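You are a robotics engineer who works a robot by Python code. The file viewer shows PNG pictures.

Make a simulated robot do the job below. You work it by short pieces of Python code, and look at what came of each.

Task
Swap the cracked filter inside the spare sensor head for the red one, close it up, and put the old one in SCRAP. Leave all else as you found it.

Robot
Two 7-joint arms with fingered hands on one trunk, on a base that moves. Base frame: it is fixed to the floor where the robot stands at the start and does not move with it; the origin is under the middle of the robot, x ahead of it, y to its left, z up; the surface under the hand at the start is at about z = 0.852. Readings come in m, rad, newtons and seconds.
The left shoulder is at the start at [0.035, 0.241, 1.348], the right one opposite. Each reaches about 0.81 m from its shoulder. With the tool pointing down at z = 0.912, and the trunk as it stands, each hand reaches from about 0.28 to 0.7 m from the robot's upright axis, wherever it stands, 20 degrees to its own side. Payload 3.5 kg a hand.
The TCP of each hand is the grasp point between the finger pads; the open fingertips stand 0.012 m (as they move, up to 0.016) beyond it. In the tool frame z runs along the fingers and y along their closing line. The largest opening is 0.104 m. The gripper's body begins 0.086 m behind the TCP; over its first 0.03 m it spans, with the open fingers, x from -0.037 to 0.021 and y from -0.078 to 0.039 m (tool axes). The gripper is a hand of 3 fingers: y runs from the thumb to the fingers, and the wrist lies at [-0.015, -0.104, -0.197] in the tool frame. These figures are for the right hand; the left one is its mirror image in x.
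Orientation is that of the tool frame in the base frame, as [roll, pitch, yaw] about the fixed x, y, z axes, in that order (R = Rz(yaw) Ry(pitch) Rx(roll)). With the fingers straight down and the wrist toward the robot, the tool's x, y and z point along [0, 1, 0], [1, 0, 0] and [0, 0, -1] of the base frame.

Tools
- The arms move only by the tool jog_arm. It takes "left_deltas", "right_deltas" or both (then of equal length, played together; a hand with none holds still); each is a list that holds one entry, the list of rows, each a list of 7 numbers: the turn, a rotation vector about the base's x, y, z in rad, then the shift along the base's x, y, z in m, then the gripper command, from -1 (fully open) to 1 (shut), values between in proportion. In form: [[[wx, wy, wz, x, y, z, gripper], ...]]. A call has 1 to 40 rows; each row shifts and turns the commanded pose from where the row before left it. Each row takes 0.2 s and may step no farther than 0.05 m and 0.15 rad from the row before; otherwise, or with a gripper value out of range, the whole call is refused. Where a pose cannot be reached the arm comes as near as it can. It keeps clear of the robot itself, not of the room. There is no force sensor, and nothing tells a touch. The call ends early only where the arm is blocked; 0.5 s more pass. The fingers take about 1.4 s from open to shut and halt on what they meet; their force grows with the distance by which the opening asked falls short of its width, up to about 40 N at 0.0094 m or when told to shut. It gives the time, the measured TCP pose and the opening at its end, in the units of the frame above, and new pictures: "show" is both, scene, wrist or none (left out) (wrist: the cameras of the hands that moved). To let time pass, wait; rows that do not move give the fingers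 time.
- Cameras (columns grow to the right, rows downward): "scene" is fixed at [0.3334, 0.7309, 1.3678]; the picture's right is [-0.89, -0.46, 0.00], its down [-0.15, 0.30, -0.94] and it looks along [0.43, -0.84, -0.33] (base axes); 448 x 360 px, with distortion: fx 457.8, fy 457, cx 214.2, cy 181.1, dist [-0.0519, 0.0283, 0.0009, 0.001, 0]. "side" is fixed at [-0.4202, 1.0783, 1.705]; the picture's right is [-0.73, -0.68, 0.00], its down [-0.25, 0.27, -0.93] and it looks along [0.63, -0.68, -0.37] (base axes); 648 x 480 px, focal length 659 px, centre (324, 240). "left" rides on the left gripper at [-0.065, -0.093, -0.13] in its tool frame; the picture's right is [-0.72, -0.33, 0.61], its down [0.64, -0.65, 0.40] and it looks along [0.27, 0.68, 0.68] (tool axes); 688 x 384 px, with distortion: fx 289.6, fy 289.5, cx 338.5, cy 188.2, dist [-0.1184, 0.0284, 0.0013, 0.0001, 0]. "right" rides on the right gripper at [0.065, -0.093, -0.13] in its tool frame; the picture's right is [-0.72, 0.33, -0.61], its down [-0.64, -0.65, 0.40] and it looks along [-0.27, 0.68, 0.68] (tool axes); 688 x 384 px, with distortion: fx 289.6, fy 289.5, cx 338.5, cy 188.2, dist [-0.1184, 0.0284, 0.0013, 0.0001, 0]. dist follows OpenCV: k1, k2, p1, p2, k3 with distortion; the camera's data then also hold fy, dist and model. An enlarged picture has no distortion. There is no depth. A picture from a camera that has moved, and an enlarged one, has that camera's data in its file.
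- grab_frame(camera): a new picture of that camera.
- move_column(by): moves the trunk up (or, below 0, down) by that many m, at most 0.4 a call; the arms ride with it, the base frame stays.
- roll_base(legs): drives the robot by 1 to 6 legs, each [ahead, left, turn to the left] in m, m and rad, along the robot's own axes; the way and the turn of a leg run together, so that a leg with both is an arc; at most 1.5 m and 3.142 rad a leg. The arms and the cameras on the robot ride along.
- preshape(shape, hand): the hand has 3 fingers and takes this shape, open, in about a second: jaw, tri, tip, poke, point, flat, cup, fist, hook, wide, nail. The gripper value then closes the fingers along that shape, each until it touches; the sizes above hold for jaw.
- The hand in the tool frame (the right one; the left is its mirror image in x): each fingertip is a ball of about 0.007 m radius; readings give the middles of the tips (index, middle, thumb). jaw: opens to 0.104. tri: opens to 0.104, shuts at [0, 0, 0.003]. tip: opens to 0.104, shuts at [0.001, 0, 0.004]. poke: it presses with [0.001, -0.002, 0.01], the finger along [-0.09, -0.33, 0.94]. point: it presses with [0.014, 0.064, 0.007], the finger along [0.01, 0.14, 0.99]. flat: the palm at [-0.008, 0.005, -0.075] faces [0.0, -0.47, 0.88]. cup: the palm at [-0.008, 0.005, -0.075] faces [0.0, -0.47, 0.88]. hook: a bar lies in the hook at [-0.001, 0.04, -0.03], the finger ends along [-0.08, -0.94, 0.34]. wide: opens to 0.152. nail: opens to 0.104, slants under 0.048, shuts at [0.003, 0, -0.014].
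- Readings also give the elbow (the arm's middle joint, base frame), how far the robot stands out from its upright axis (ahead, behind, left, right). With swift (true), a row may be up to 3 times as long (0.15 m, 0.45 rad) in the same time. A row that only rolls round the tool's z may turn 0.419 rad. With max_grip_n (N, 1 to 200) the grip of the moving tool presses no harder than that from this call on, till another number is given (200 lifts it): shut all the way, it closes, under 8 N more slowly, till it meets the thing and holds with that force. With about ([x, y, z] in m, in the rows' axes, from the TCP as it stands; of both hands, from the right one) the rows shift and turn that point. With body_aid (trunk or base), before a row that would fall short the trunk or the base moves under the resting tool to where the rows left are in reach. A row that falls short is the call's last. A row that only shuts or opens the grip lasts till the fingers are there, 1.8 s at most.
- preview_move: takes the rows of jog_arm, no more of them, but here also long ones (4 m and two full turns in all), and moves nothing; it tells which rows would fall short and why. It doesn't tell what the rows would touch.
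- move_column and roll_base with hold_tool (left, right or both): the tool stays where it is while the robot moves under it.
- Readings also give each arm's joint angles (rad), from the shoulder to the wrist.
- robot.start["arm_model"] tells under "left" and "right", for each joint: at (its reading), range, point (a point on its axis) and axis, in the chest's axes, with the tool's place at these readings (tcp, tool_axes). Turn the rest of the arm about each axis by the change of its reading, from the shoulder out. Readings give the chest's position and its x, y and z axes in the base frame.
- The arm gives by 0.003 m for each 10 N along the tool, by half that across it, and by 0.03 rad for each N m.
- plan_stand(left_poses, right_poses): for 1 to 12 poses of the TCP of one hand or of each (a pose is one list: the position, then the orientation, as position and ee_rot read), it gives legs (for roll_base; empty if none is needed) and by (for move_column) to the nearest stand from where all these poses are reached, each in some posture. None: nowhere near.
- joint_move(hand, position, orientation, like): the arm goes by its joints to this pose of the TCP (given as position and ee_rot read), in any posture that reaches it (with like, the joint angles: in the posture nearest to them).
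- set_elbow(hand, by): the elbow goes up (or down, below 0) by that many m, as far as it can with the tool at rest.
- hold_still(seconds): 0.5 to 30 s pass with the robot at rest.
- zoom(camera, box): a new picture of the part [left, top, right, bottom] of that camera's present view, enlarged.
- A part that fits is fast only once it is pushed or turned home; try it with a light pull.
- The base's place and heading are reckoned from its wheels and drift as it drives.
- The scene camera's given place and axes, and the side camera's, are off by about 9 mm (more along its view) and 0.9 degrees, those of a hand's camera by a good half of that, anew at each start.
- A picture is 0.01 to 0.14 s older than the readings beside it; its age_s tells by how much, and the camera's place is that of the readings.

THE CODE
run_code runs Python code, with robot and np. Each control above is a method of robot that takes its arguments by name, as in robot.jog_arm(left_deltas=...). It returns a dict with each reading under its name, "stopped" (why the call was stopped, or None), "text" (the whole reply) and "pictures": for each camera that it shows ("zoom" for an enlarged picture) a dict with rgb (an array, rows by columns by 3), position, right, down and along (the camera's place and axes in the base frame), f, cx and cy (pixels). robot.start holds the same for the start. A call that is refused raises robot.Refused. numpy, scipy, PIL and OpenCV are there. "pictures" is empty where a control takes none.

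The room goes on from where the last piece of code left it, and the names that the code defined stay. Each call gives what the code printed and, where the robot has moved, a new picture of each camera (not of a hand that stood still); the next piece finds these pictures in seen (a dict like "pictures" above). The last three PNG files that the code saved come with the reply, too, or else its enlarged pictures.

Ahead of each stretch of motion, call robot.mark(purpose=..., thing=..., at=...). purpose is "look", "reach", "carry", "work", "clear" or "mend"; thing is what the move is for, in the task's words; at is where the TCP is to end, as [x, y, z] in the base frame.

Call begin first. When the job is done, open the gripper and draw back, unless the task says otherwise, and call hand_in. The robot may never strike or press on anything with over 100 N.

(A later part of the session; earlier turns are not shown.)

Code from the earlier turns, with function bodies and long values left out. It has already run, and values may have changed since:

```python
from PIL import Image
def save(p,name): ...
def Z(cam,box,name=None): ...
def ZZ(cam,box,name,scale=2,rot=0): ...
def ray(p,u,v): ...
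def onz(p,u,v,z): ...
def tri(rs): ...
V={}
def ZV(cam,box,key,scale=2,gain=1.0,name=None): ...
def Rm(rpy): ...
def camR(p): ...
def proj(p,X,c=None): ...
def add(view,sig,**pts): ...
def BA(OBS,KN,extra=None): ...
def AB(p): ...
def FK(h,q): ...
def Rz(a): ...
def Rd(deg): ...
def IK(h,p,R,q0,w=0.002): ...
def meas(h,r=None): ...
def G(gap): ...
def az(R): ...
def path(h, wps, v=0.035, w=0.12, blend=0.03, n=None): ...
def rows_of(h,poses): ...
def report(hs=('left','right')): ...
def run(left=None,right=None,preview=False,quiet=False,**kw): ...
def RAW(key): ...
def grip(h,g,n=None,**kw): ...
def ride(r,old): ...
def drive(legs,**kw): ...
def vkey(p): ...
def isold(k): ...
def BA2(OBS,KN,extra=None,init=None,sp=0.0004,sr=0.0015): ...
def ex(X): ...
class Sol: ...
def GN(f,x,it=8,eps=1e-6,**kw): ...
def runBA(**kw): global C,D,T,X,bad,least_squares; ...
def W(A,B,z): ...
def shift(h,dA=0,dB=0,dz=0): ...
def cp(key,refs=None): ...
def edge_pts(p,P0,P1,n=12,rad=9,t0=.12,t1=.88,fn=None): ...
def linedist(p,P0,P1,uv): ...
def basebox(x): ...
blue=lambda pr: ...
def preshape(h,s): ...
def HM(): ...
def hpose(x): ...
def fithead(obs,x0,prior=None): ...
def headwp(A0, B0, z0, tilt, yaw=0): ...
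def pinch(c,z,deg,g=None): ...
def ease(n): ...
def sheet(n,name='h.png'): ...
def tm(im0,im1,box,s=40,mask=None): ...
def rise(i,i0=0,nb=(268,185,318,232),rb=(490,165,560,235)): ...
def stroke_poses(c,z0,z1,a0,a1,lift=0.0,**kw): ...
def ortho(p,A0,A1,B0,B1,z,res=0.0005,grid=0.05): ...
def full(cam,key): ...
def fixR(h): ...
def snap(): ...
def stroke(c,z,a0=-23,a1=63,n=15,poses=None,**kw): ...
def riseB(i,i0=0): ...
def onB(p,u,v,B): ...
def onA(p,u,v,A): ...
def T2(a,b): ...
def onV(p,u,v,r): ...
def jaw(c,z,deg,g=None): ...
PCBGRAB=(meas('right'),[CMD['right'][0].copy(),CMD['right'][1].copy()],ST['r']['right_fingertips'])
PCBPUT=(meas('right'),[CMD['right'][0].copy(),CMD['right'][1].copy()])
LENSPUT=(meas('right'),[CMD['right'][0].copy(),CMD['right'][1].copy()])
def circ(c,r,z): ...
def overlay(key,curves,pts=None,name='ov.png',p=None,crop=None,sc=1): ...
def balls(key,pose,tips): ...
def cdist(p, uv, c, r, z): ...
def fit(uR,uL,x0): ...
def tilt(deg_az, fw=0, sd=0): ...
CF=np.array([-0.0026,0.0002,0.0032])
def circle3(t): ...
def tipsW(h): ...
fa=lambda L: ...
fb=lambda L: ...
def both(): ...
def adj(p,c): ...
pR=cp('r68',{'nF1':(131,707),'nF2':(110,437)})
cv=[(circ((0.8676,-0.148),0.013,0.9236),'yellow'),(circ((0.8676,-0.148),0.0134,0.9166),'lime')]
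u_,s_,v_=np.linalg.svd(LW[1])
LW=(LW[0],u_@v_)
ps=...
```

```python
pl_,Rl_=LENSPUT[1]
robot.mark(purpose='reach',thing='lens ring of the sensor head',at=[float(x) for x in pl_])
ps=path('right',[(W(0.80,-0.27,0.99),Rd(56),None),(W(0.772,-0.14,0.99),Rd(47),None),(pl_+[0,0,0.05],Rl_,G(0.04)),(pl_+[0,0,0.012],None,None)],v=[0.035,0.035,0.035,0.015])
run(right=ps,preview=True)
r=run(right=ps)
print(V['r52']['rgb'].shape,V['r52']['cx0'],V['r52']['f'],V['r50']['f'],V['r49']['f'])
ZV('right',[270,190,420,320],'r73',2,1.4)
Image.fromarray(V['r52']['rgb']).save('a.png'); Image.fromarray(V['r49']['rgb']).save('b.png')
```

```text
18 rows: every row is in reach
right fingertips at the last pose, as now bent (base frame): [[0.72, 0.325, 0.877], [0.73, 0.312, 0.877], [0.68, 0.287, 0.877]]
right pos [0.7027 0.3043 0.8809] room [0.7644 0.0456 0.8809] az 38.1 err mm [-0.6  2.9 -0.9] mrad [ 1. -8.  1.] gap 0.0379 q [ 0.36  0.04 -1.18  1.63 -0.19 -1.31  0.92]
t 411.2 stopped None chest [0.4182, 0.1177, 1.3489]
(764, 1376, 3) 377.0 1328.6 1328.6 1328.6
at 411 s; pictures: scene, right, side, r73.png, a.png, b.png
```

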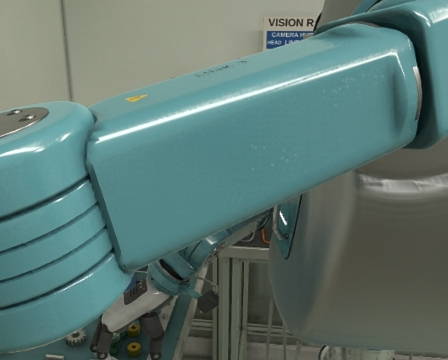

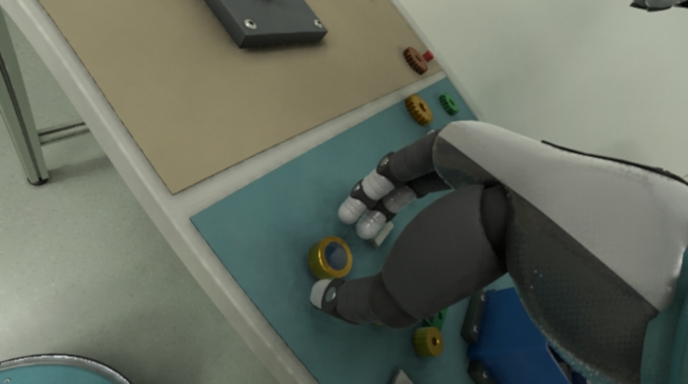

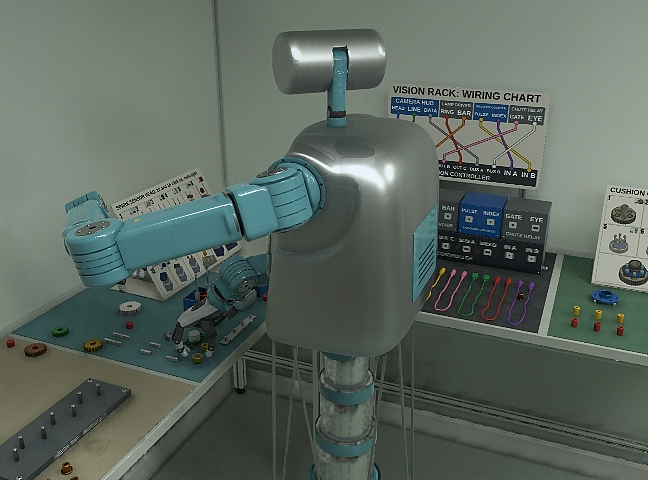

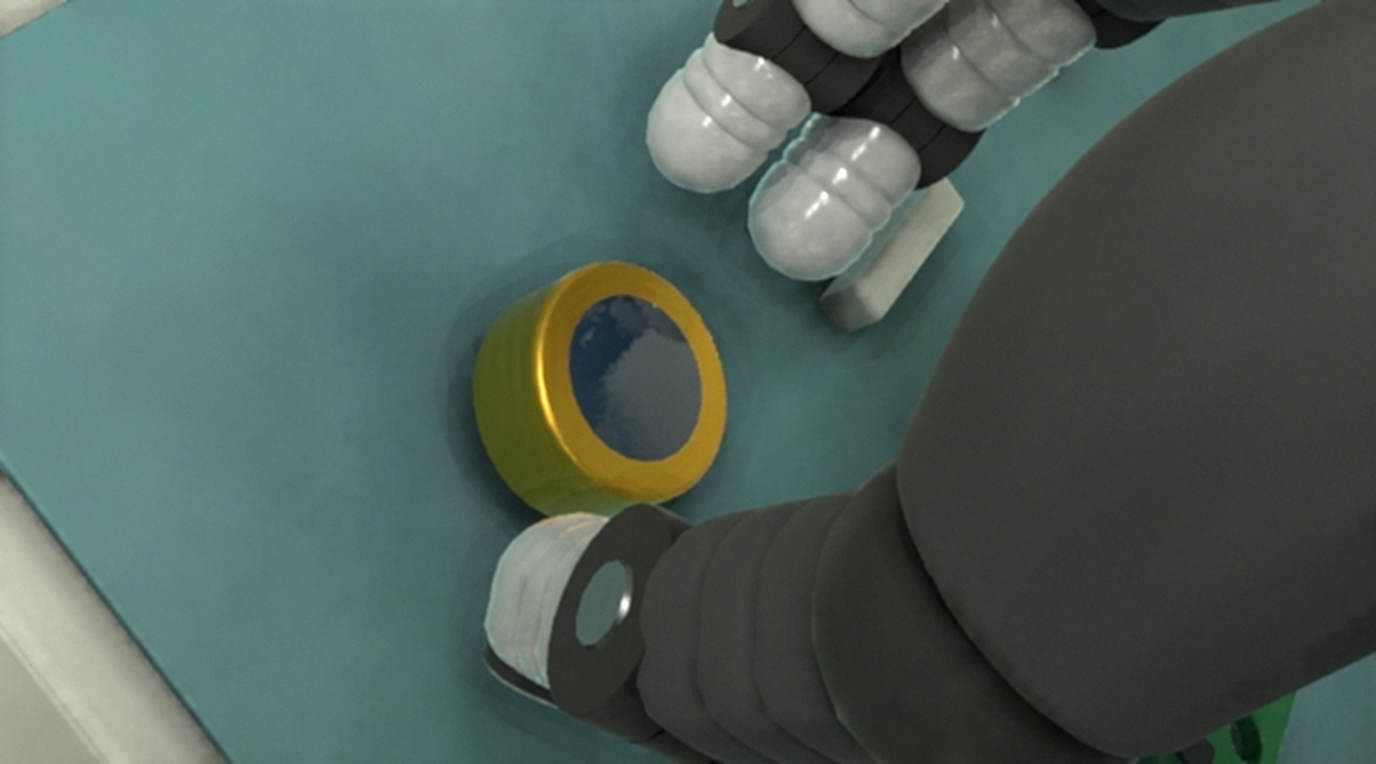

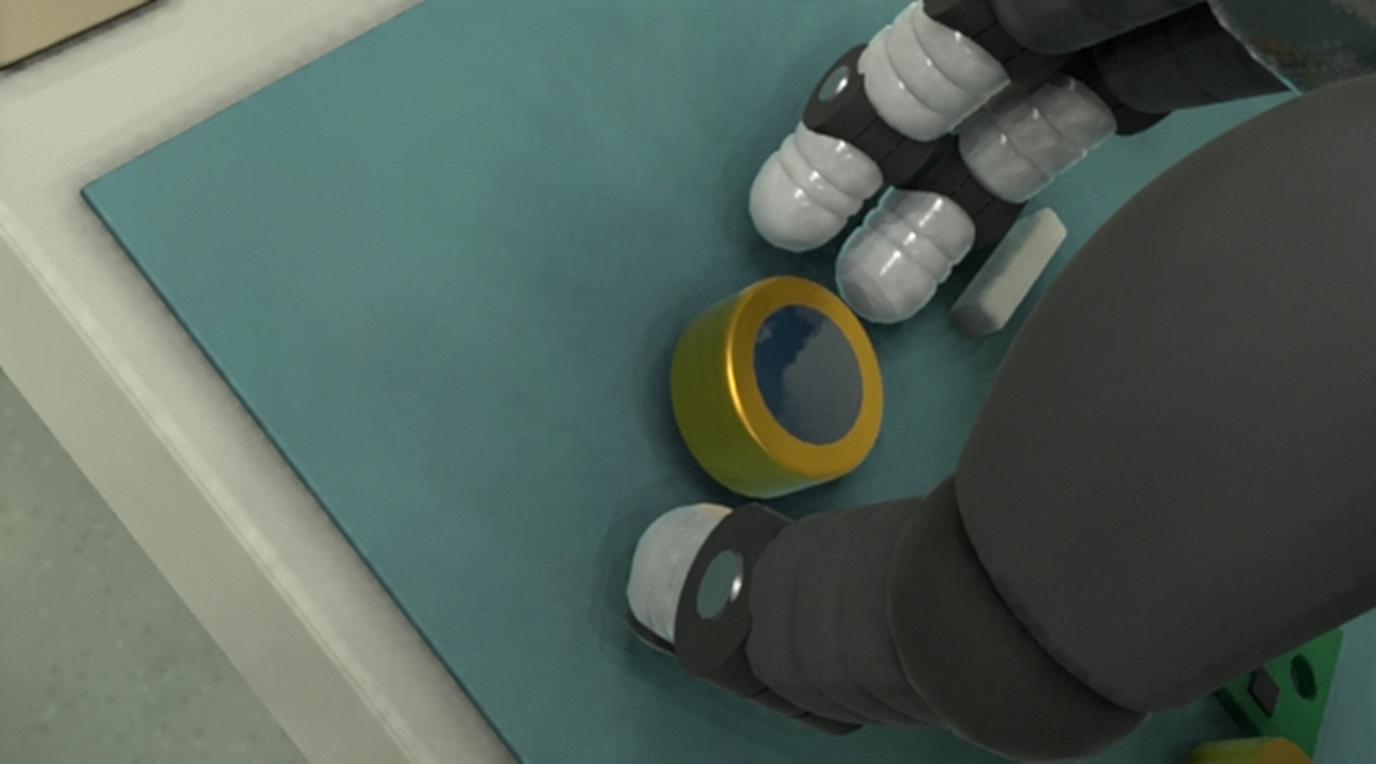

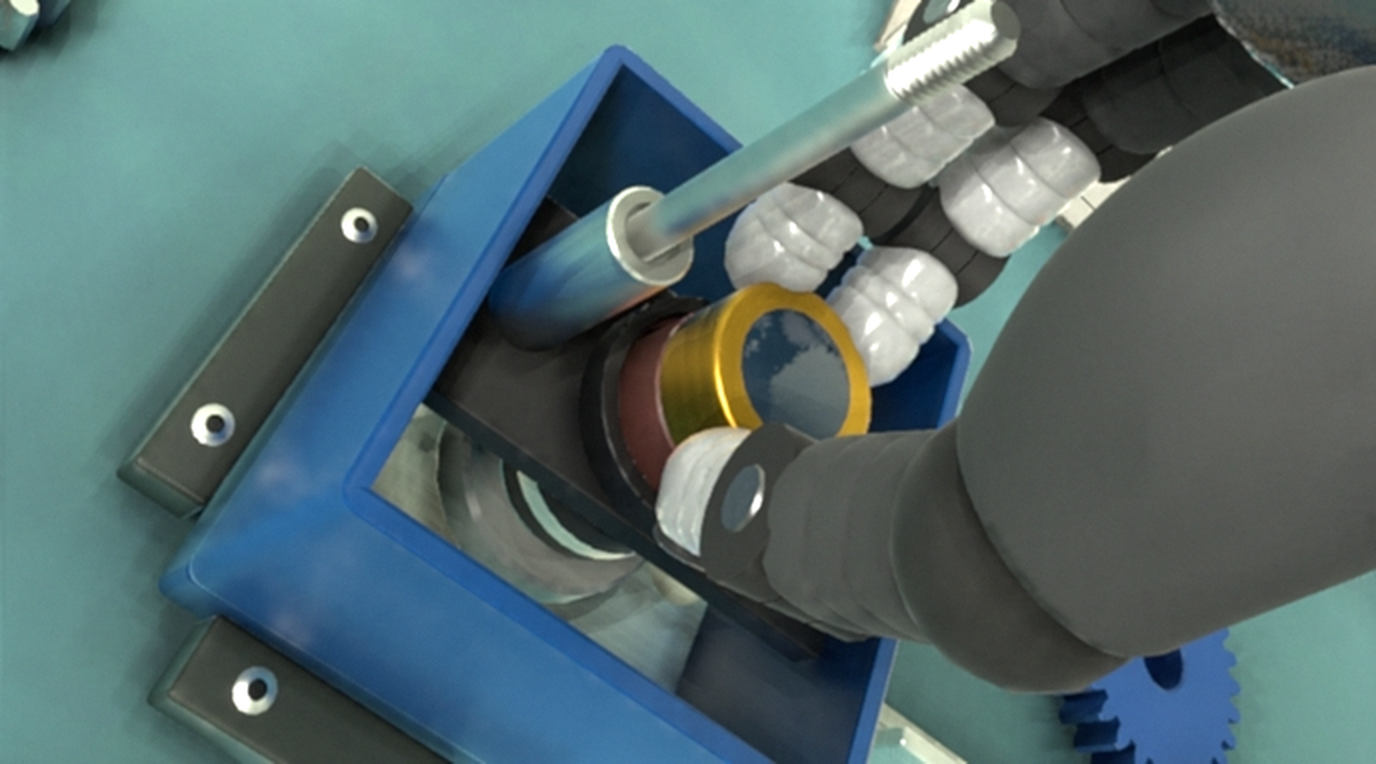

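```python
p=cp('r73')
top=[(538,350),(548,300),(575,270),(612,262),(665,283),(710,335),(727,400),(715,460),(680,495),(545,410),(575,470)]
bot=[(474,390),(482,345),(482,435),(510,485),(540,512)]
s=GN(lambda x:np.r_[cdist(p,top,x[:2],0.013,x[2]),cdist(p,bot,x[:2],0.013,x[3])],[0.765,0.045,0.869,0.857]); print(s.x.round(4),s.fun.round(1))
p=cp('r52')
top=[(729,370),(738,312),(760,283),(790,276),(835,295),(870,340),(883,400),(868,452),(830,478),(790,472),(750,432)]
bot=[(671,385),(680,338),(680,430),(710,475),(760,497)]
s2=GN(lambda x:np.r_[cdist(p,top,x[:2],0.013,x[2]),cdist(p,bot,x[:2],0.013,x[3])],[0.765,0.045,0.869,0.857]); print(s2.x.round(4),s2.fun.round(1))
p=cp('r49')
top=[(718,370),(724,320),(745,290),(775,283),(820,298),(858,340),(872,400),(722,410)]
bot=[(660,385),(665,345),(668,430)]
s3=GN(lambda x:np.r_[cdist(p,top,x[:2],0.013,x[2]),cdist(p,bot,x[:2],0.013,x[3])],[0.866,-0.148,0.936,0.924]); print(s3.x.round(4),s3.fun.round(1))
```

```text
[0.7653 0.0433 0.8696 0.8582] [-3.3  1.   2.2 -0.2 -2.4 -0.1  0.5  0.6 -0.5 -2.1  2.7  0.4  0.3 -0.3 -0.7  0.5]
[0.7667 0.0433 0.87   0.8578] [-1.3 -2.1  1.   0.8  0.2  0.4 -0.6 -1.4  0.2  2.3  0.4 -0.4  0.5 -0.1  0.2 -0.2]
[ 0.8672 -0.1494  0.9371  0.925 ] [-2.2 -0.9  1.4 -1.3 -0.8  1.5 -0.5  2.9 -0.4  3.4 -1. ]
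at 411 s; pictures: none, as the robot has not moved
```

```python
RK=tilt(38,2.0); pg=W(0.7658,0.0433,0.8658)-RK@CF-np.array([-0.0008,0.003,-0.001])
ps=path('right',[(pg,RK,G(0.033))],v=0.005)
r=run(right=ps+[(pg,RK,1.0)],max_grip_n=5)
print(tipsW('right'),circle3(tipsW('right')))
ZV('right',[270,190,420,320],'r74',2,1.4)
robot.mark(purpose='carry',thing='lens ring of the sensor head',at=[float(x) for x in W(0.867,-0.146,0.936)])
r=run(right=path('right',[(shift('right',0,0,0.03),None,None)],v=0.012))
print(tipsW('right'),circle3(tipsW('right')))
ZV('right',[270,190,420,320],'r75',2,1.4)
```

```text
right pos [0.703  0.3051 0.8687] room [0.765  0.0463 0.8687] az 38.0 err mm [-0.8  3.6 -1.3] mrad [ 1. -1. -0.] gap 0.0212 q [ 0.35  0.05 -1.19  1.6  -0.24 -1.24  0.95]
t 413.3 stopped None chest [0.4182, 0.1178, 1.3489]
[[0.7783 0.0566 0.8655]
 [0.784  0.041  0.8653]
 [0.7477 0.0402 0.8645]] (array([0.7658, 0.0432]), np.float64(0.0183))
right pos [0.7028 0.3041 0.8995] room [0.7644 0.0454 0.8995] az 38.0 err mm [-1.   2.6 -0.5] mrad [ 1. -1. -0.] gap 0.0196 q [ 0.37  0.05 -1.18  1.69 -0.21 -1.34  0.92]
t 414.7 stopped None chest [0.4181, 0.1178, 1.3491]
[[0.7778 0.0557 0.8963]
 [0.7827 0.0395 0.8957]
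 [0.7472 0.0394 0.8953]] (array([0.7649, 0.043 ]), np.float64(0.0181))
at 415 s; pictures: scene, right, side, r74.png, r75.png
```

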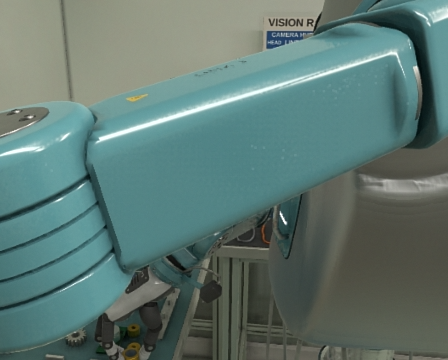

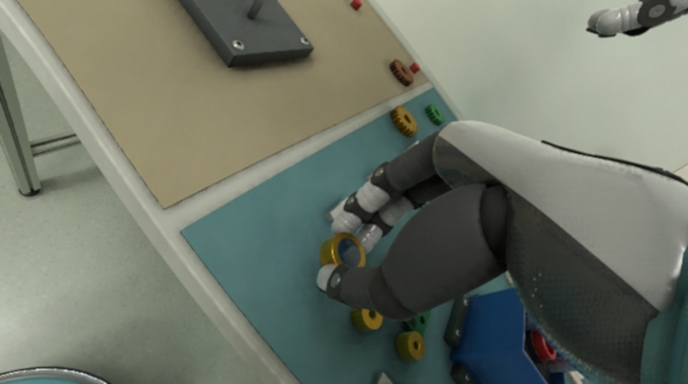

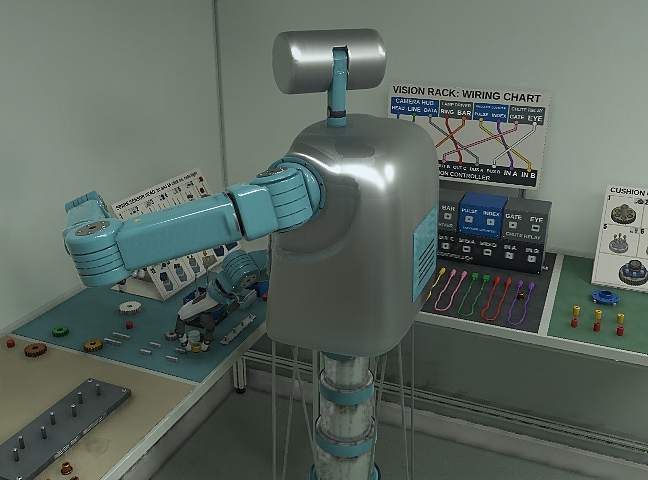

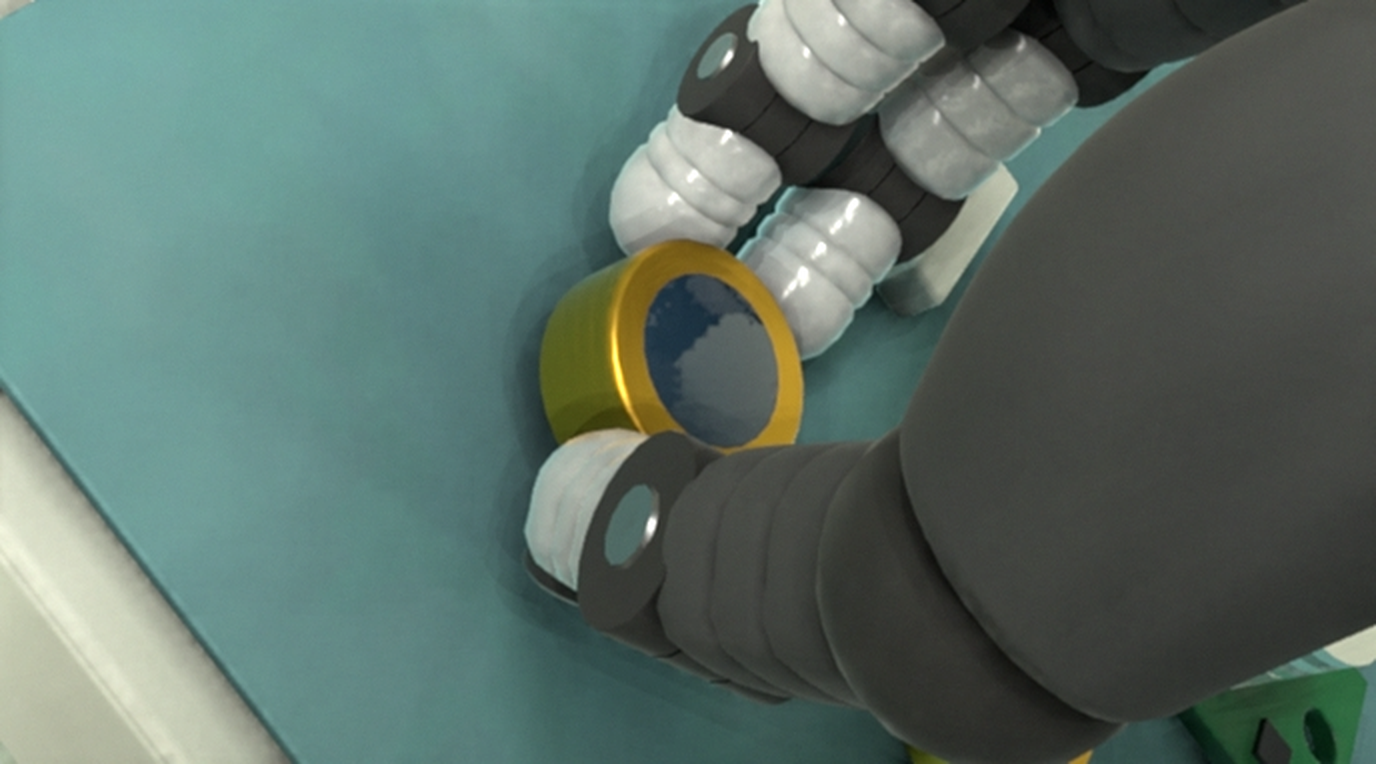

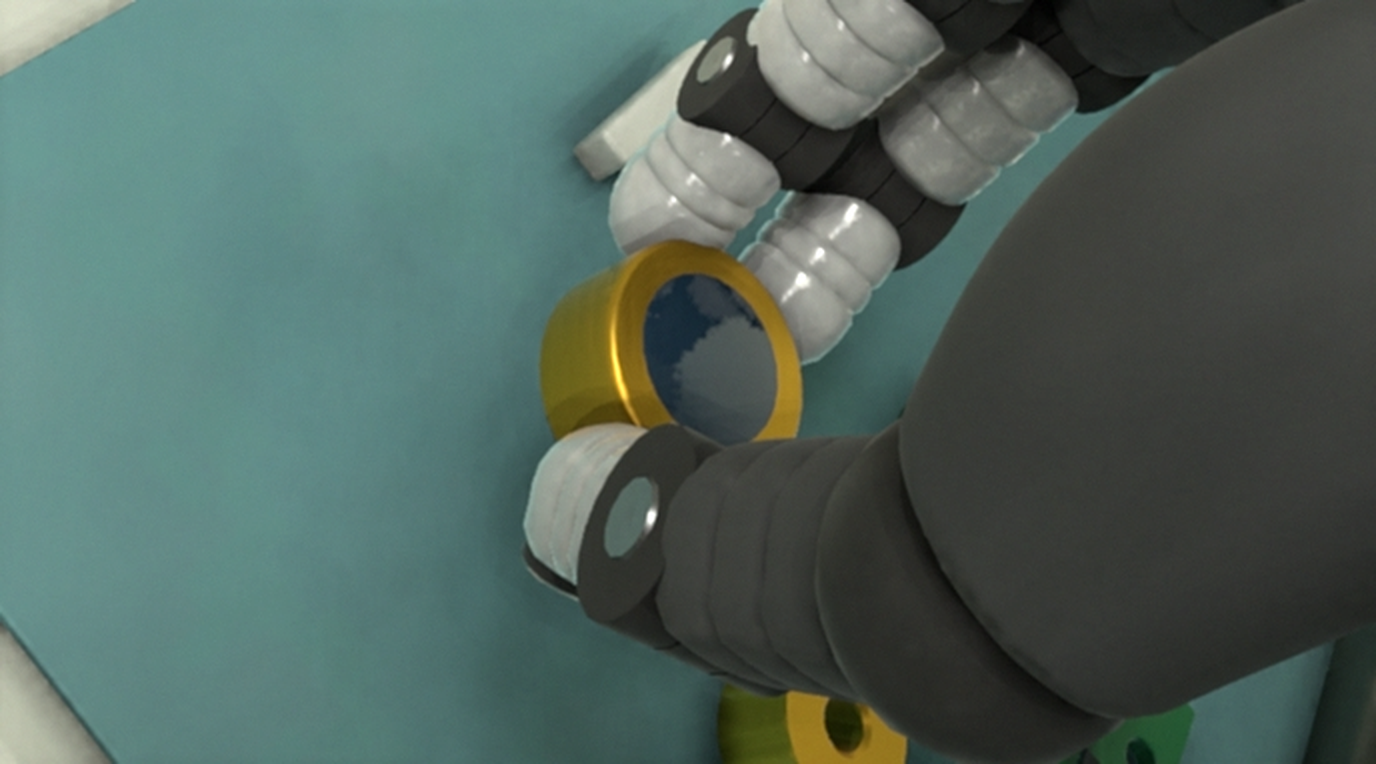

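```python
RKI=tilt(20.8,2.0); CK=np.array([-0.003,0.0004,0]); BR=np.array([-0.001,0.003,-0.001])
pi_=W(0.8678,-0.1482,0.944)-RKI@CK-BR
wps=[(W(0.782,-0.04,0.99),tilt(32,2),None),(W(0.82,-0.11,1.035),tilt(24,2),None),(pi_+[0,0,0.092],RKI,None),(pi_+[0,0,0.07],None,None),(pi_,None,None)]
ps=path('right',wps,v=[0.035,0.03,0.025,0.012,0.014])
print(np.array([AB(p[0]) for p in ps]).round(3))
run(right=ps,preview=True)
r=run(right=ps)
print(tipsW('right'),circle3(tipsW('right')))
ZV('right',[250,180,400,310],'r76',2,1.5)
ZV('left',[335,65,425,145],'l76',2,1.6)
```

```text
[[ 0.766  0.035  0.908]
 [ 0.77   0.015  0.93 ]
 [ 0.775 -0.007  0.954]
 [ 0.78  -0.03   0.978]
 [ 0.789 -0.052  0.998]
 [ 0.801 -0.074  1.012]
 [ 0.813 -0.096  1.026]
 [ 0.828 -0.116  1.034]
 [ 0.846 -0.131  1.036]
 [ 0.862 -0.144  1.035]
 [ 0.867 -0.148  1.027]
 [ 0.867 -0.148  1.015]
 [ 0.867 -0.148  1.002]
 [ 0.867 -0.148  0.988]
 [ 0.867 -0.148  0.975]
 [ 0.867 -0.148  0.961]
 [ 0.867 -0.148  0.949]
 [ 0.867 -0.148  0.945]]
18 rows: every row is in reach
right fingertips at the last pose, as now bent (base frame): [[0.877, 0.171, 0.941], [0.883, 0.155, 0.941], [0.847, 0.153, 0.941]]
right pos [0.8645 0.1589 0.9438] room [ 0.8667 -0.1464  0.9438] az 20.9 err mm [-1.2  1.7 -1.2] mrad [-1. -9.  1.] gap 0.0196 q [ 0.38  0.37 -0.78  1.9   0.01 -1.39  0.83]
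t 418.7 stopped None chest [0.4181, 0.1177, 1.3494]
[[ 0.8826 -0.1404  0.9407]
 [ 0.8825 -0.1573  0.9401]
 [ 0.8475 -0.1465  0.9417]] (array([ 0.866 , -0.1488]), np.float64(0.0186))
at 419 s; pictures: scene, right, side, r76.png, l76.png
```

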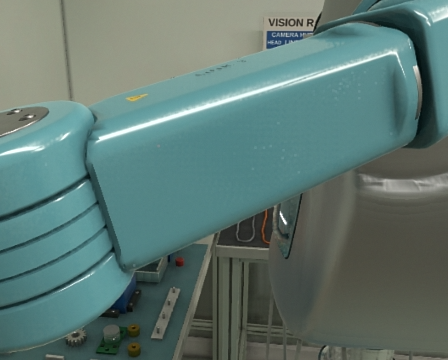

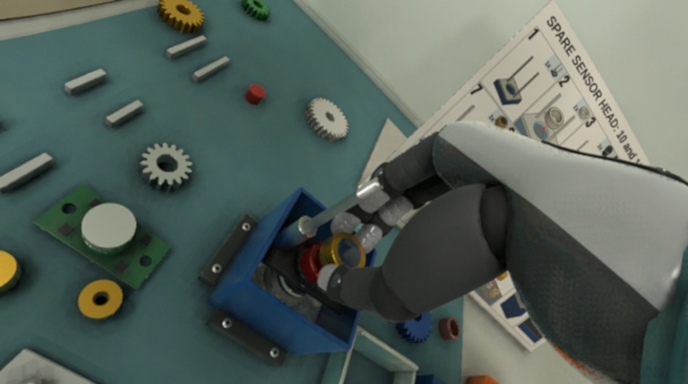

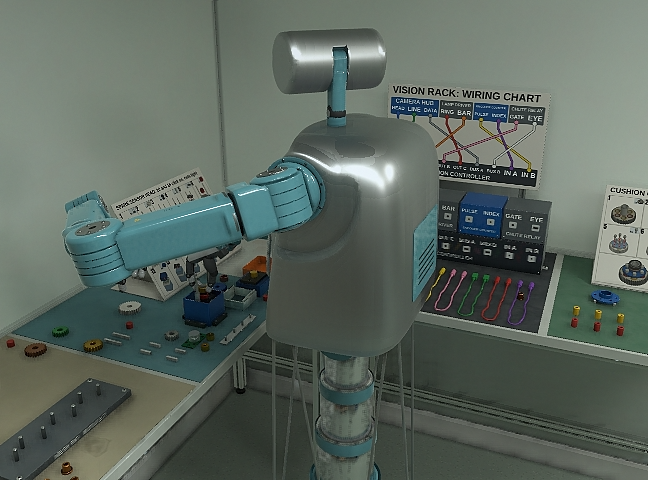

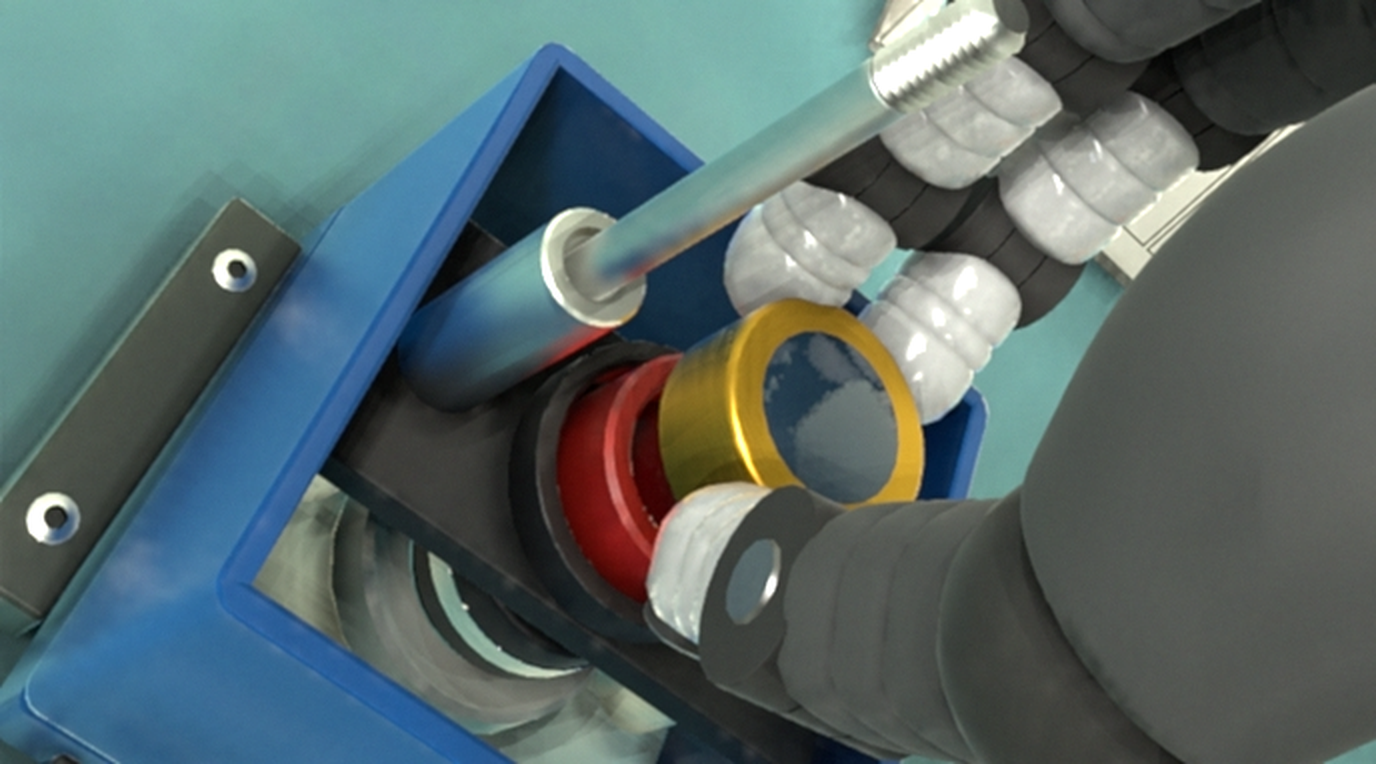

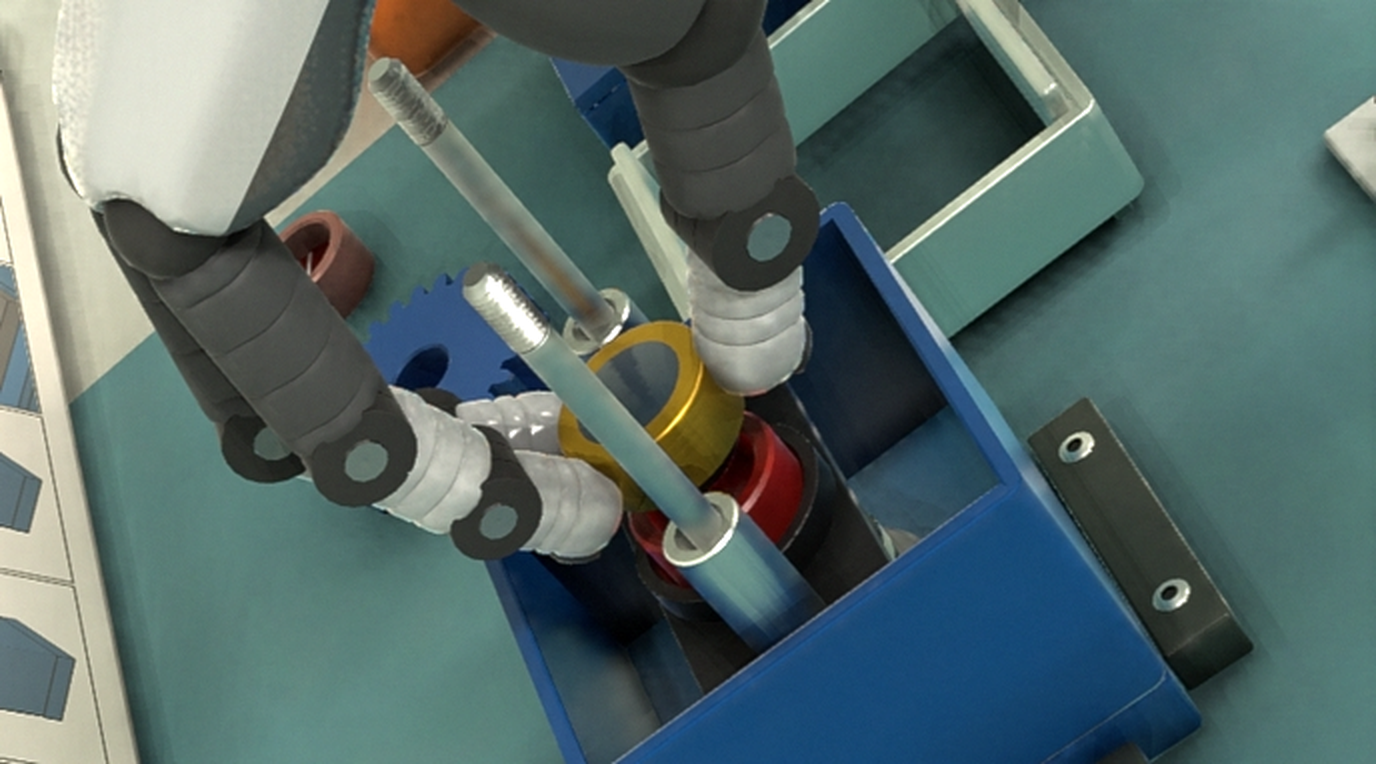

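```python
pR=cp('r76',{'nL1':(234,270),'nL2':(53,518)}); pL=cp('l76',{'nF1':(1075,446),'nF2':(1171,595)})
fR=[(604,455),(610,405),(635,368),(675,353),(612,505),(635,550)]
fL=[(745,411),(772,424),(778,450),(768,482),(750,508),(628,520),(640,548)]
kR=[(727,385),(738,340),(760,310),(795,299),(850,315),(900,370),(924,445),(918,495),(737,445),(752,480)]
kbR=[(660,420),(666,380),(664,465),(678,497)]
kL=[(559,430),(562,408),(600,352),(640,326),(675,322),(703,375),(685,415),(660,442)]
kbL=[(744,410),(735,445),(703,487),(635,511)]
a=GN(lambda x:np.r_[cdist(pR,fR,x[:2],0.013,x[2]),cdist(pL,fL,x[:2],0.013,x[2])],[0.867,-0.148,0.9236]); print('filter',a.x.round(4),a.fun.round(0))
b=GN(lambda x:np.r_[cdist(pR,kR,x[:2],0.013,x[2]),cdist(pL,kL,x[:2],0.013,x[2]),cdist(pR,kbR,x[:2],0.013,x[3]),cdist(pL,kbL,x[:2],0.013,x[3])],[0.867,-0.148,0.945,0.933]); print('lens',b.x.round(4),b.fun.round(0))
cv=[(circ(a.x[:2],0.013,a.x[2]),'lime'),(circ(b.x[:2],0.013,b.x[2]),'yellow'),(circ(b.x[:2],0.013,b.x[3]),'yellow'),(circ(b.x[:2],0.013,a.x[2]),'cyan')]
overlay('r76',cv,name='ovr.png',crop=(520,250,960,650),sc=2,p=pR); overlay('l76',cv,name='ovl.png',crop=(530,290,850,610),sc=3,p=pL)
```

```text
r76 refit [-0.0015 -0.0006 -0.0004 -0.0002  0.0008 -0.0003] 1.5
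l76 refit [ 0.0002 -0.0002 -0.     -0.0001 -0.      0.    ] 0.3
filter [ 0.8677 -0.1485  0.9244] [-3. -1.  1.  1. -0.  3. -0.  3.  3.  1. -1.  1.  4.]
lens [ 0.8674 -0.1493  0.9456  0.9341] [ 0. -0.  1. -1.  0.  1.  2.  2. -1. -1. -3. -2. -1.  0. -0.  0.  2.  2. -1.  2. -1. -3.  0.  2.  3. -2.]
at 419 s; pictures: ovr.png, ovl.png
```

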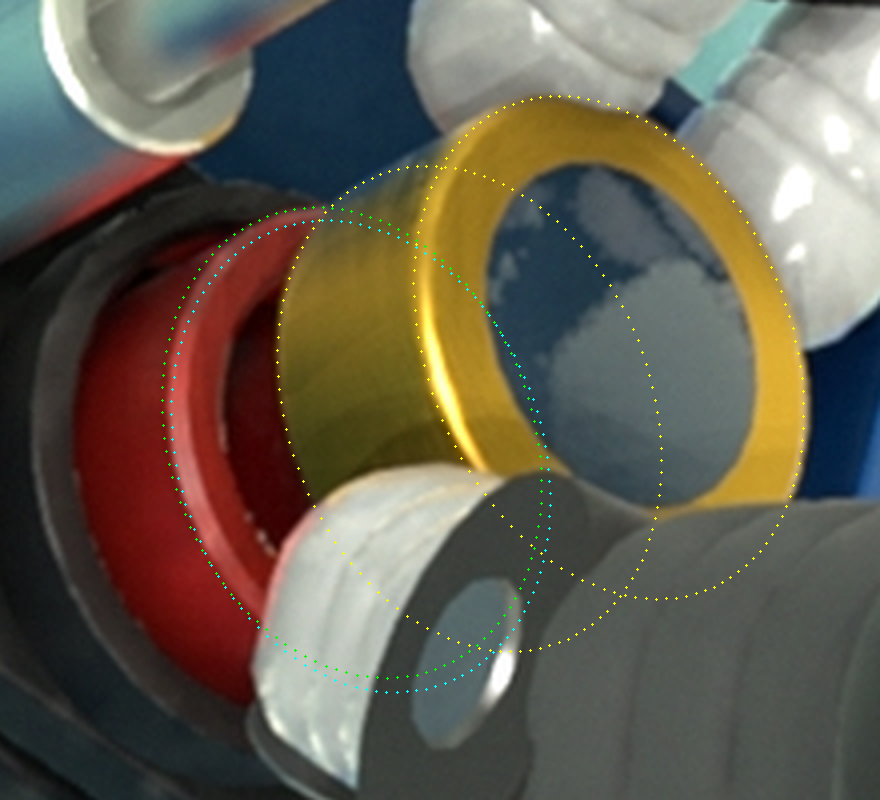

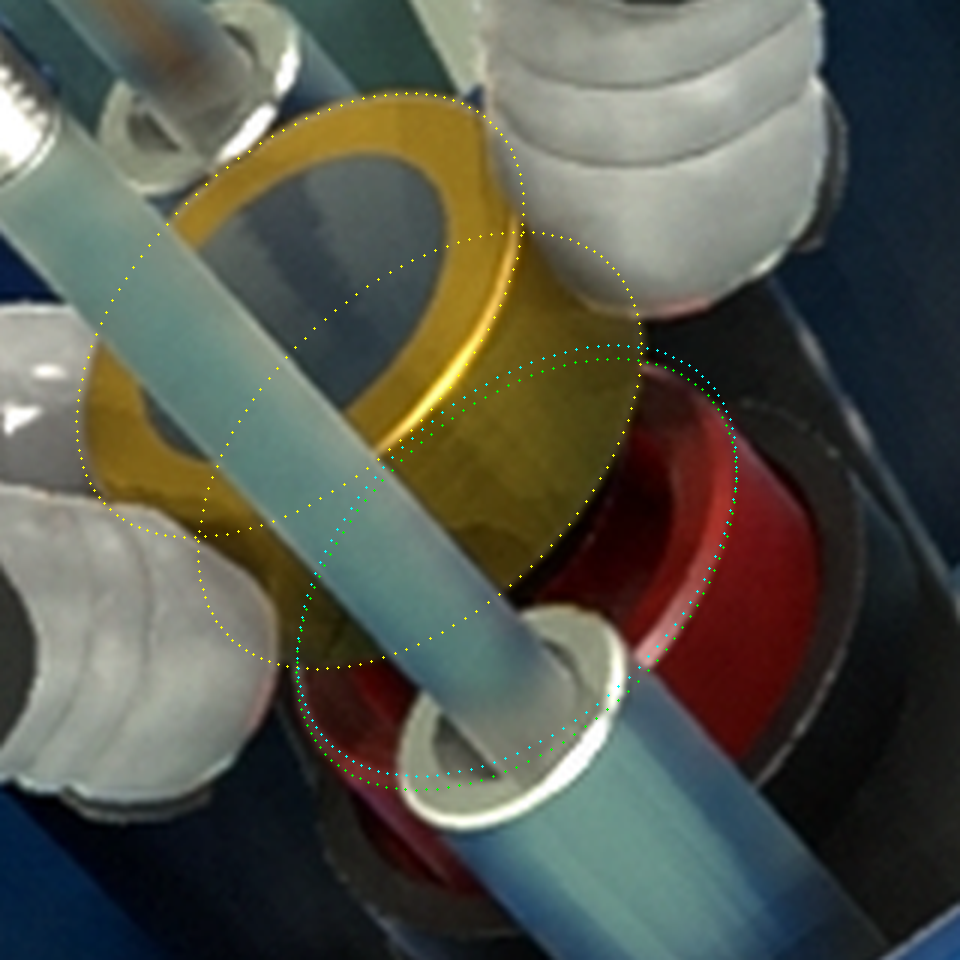

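```python
r=run(right=path('right',[(shift('right',0.0003,0.0008,-0.003),None,None),(shift('right',0.0003,0.0008,-0.0085),None,None)],v=0.002))
print(tipsW('right'),circle3(tipsW('right')))
ZV('right',[250,180,400,310],'r77',2,1.5)
ZV('left',[335,65,425,145],'l77',2,1.6)
```

```text
right pos [0.8649 0.1614 0.9351] room [ 0.8679 -0.1441  0.9351] az 20.9 err mm [-0.8  3.3 -1.4] mrad [-0. -8.  1.] gap 0.0196 q [ 0.38  0.36 -0.78  1.87 -0.   -1.36  0.84]
t 420.1 stopped None chest [0.4181, 0.1177, 1.3494]
[[ 0.8838 -0.1382  0.932 ]
 [ 0.8837 -0.1551  0.9314]
 [ 0.8487 -0.1442  0.933 ]] (array([ 0.8672, -0.1466]), np.float64(0.0186))
at 420 s; pictures: scene, right, side, r77.png, l77.png
```

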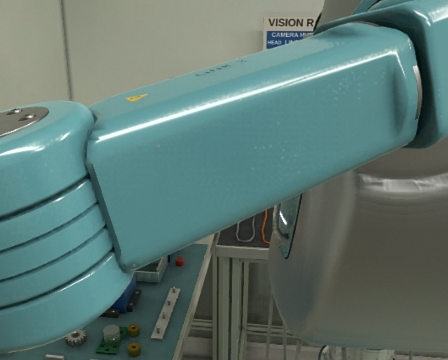

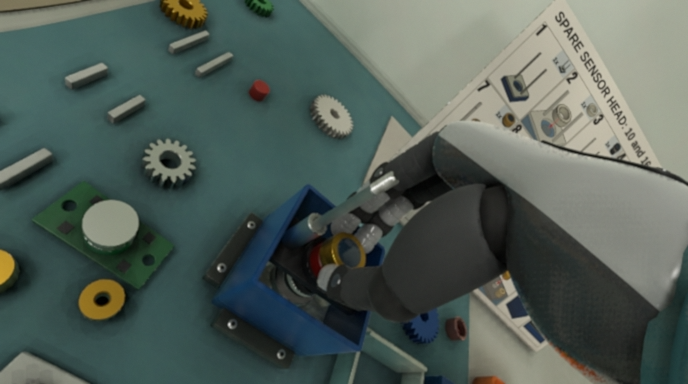

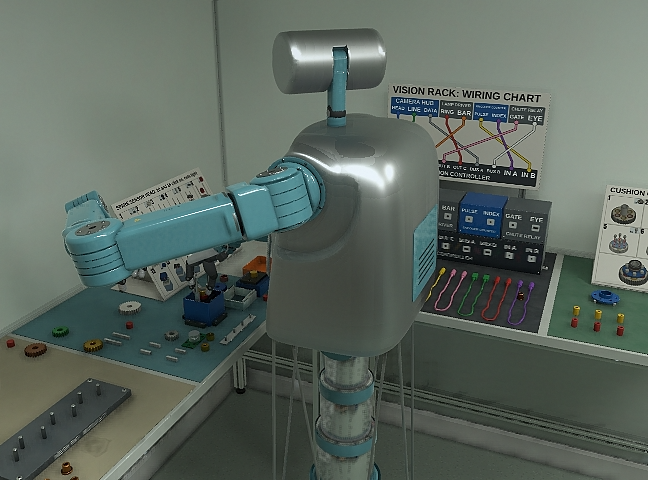

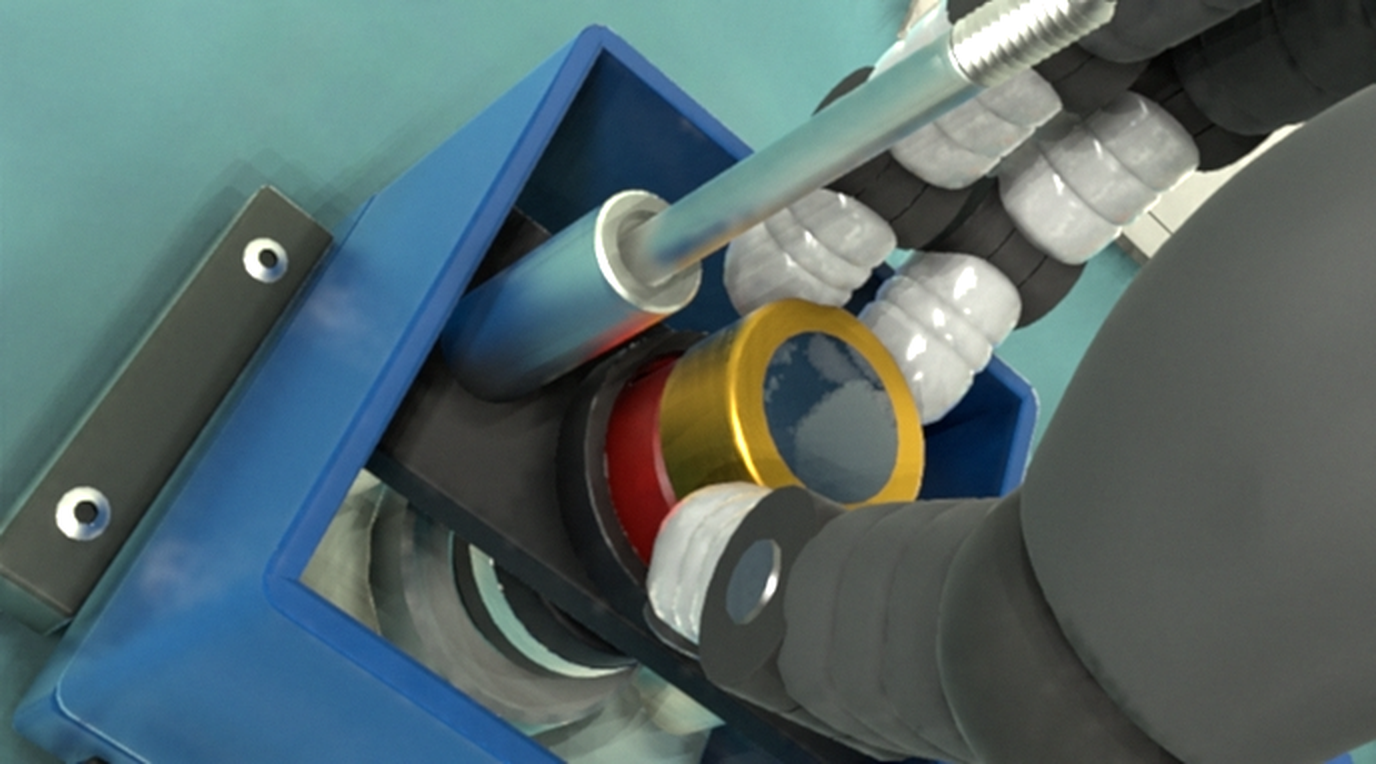

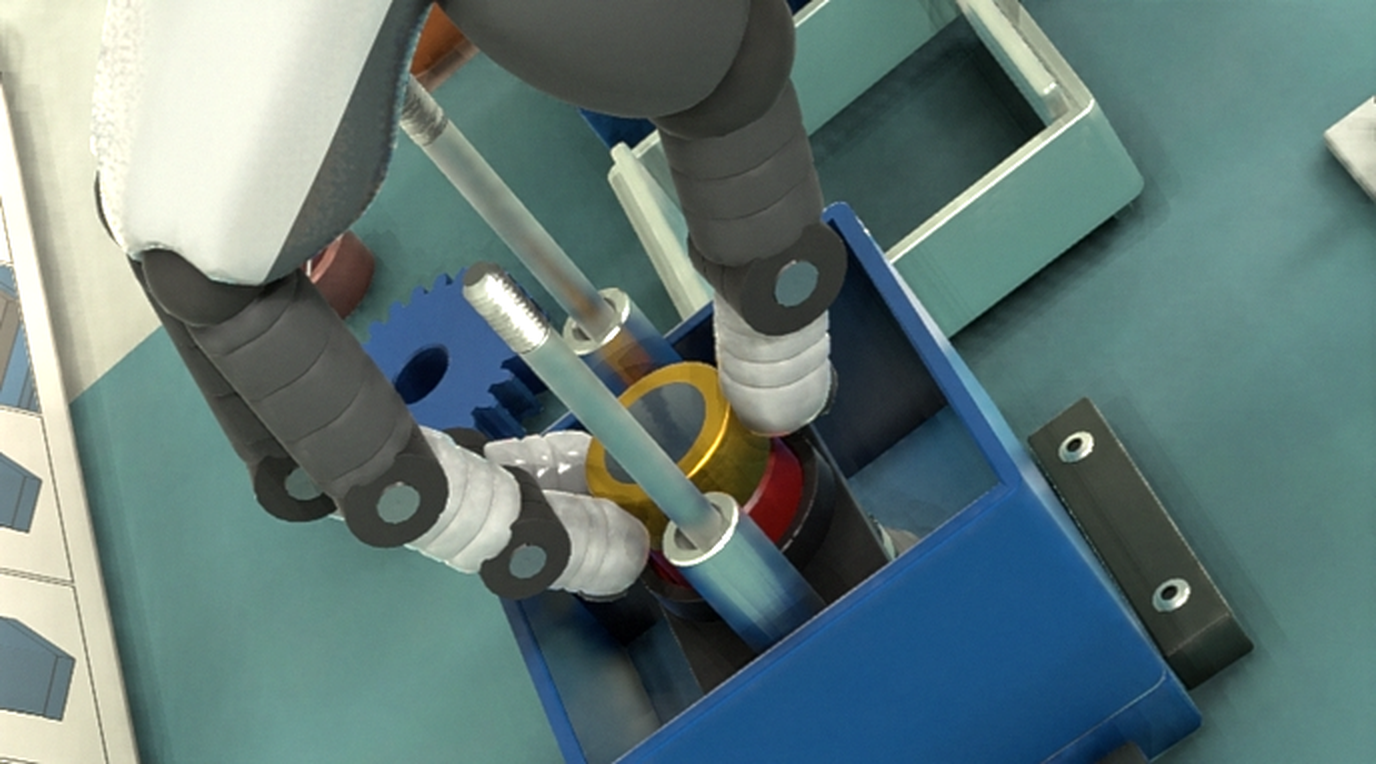

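```python
r=run(right=path('right',[(shift('right',0,0,-0.002),None,None)],v=0.002))
robot.mark(purpose='clear',thing='lens ring of the sensor head',at=[float(x) for x in shift('right',0,0,0.095)])
r=grip('right',G(0.034))
ZV('right',[250,180,400,310],'r78',2,1.5)
ZV('left',[335,65,425,145],'l78',2,1.6)
print(PCBGRAB,PCBPUT)
Image.fromarray(V['r47']['rgb']).save('a.png')
```

```text
right pos [0.8644 0.1606 0.9352] room [ 0.8672 -0.1447  0.9352] az 20.9 err mm [-1.3  2.5  0.7] mrad [-0. -8.  1.] gap 0.0196 q [ 0.37  0.36 -0.78  1.87 -0.   -1.36  0.84]
t 420.8 stopped None chest [0.4181, 0.1177, 1.3494]
right pos [0.8648 0.161  0.9331] room [ 0.8677 -0.1445  0.9331] az 20.9 err mm [-0.9  2.9 -1.4] mrad [-0. -8.  1.] gap 0.0342 q [ 0.37  0.36 -0.78  1.87 -0.01 -1.36  0.84]
t 422.1 stopped None chest [0.4181, 0.1177, 1.3494]
tips [[0.0065, 0.024, 0.0036], [-0.0122, 0.0235, 0.004], [0.0003, -0.0245, 0.0022]]
((array([0.8632, 0.1583, 0.9595]), array([[-0.3525,  0.9358,  0.0018],
       [ 0.9358,  0.3525, -0.0004],
       [-0.001 ,  0.0016, -1.    ]])), [array([0.8648, 0.1549, 0.9606]), array([[-0.3547,  0.935 ,  0.    ],
       [ 0.935 ,  0.3547,  0.    ],
       [ 0.    ,  0.    , -1.    ]])], [[0.0059, 0.0168, 0.0026], [-0.0108, 0.0169, 0.0043], [-0.0006, -0.0187, 0.0032]]) ((array([0.7889, 0.2515, 0.8722]), array([[-0.3543,  0.9351,  0.0018],
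       [ 0.9351,  0.3543, -0.0004],
       [-0.001 ,  0.0016, -1.    ]])), [array([0.7898, 0.2492, 0.8728]), array([[-0.3547,  0.935 ,  0.    ],
       [ 0.935 ,  0.3547,  0.    ],
       [ 0.    ,  0.    , -1.    ]])])
at 422 s; pictures: scene, right, side, r78.png, l78.png, a.png
```

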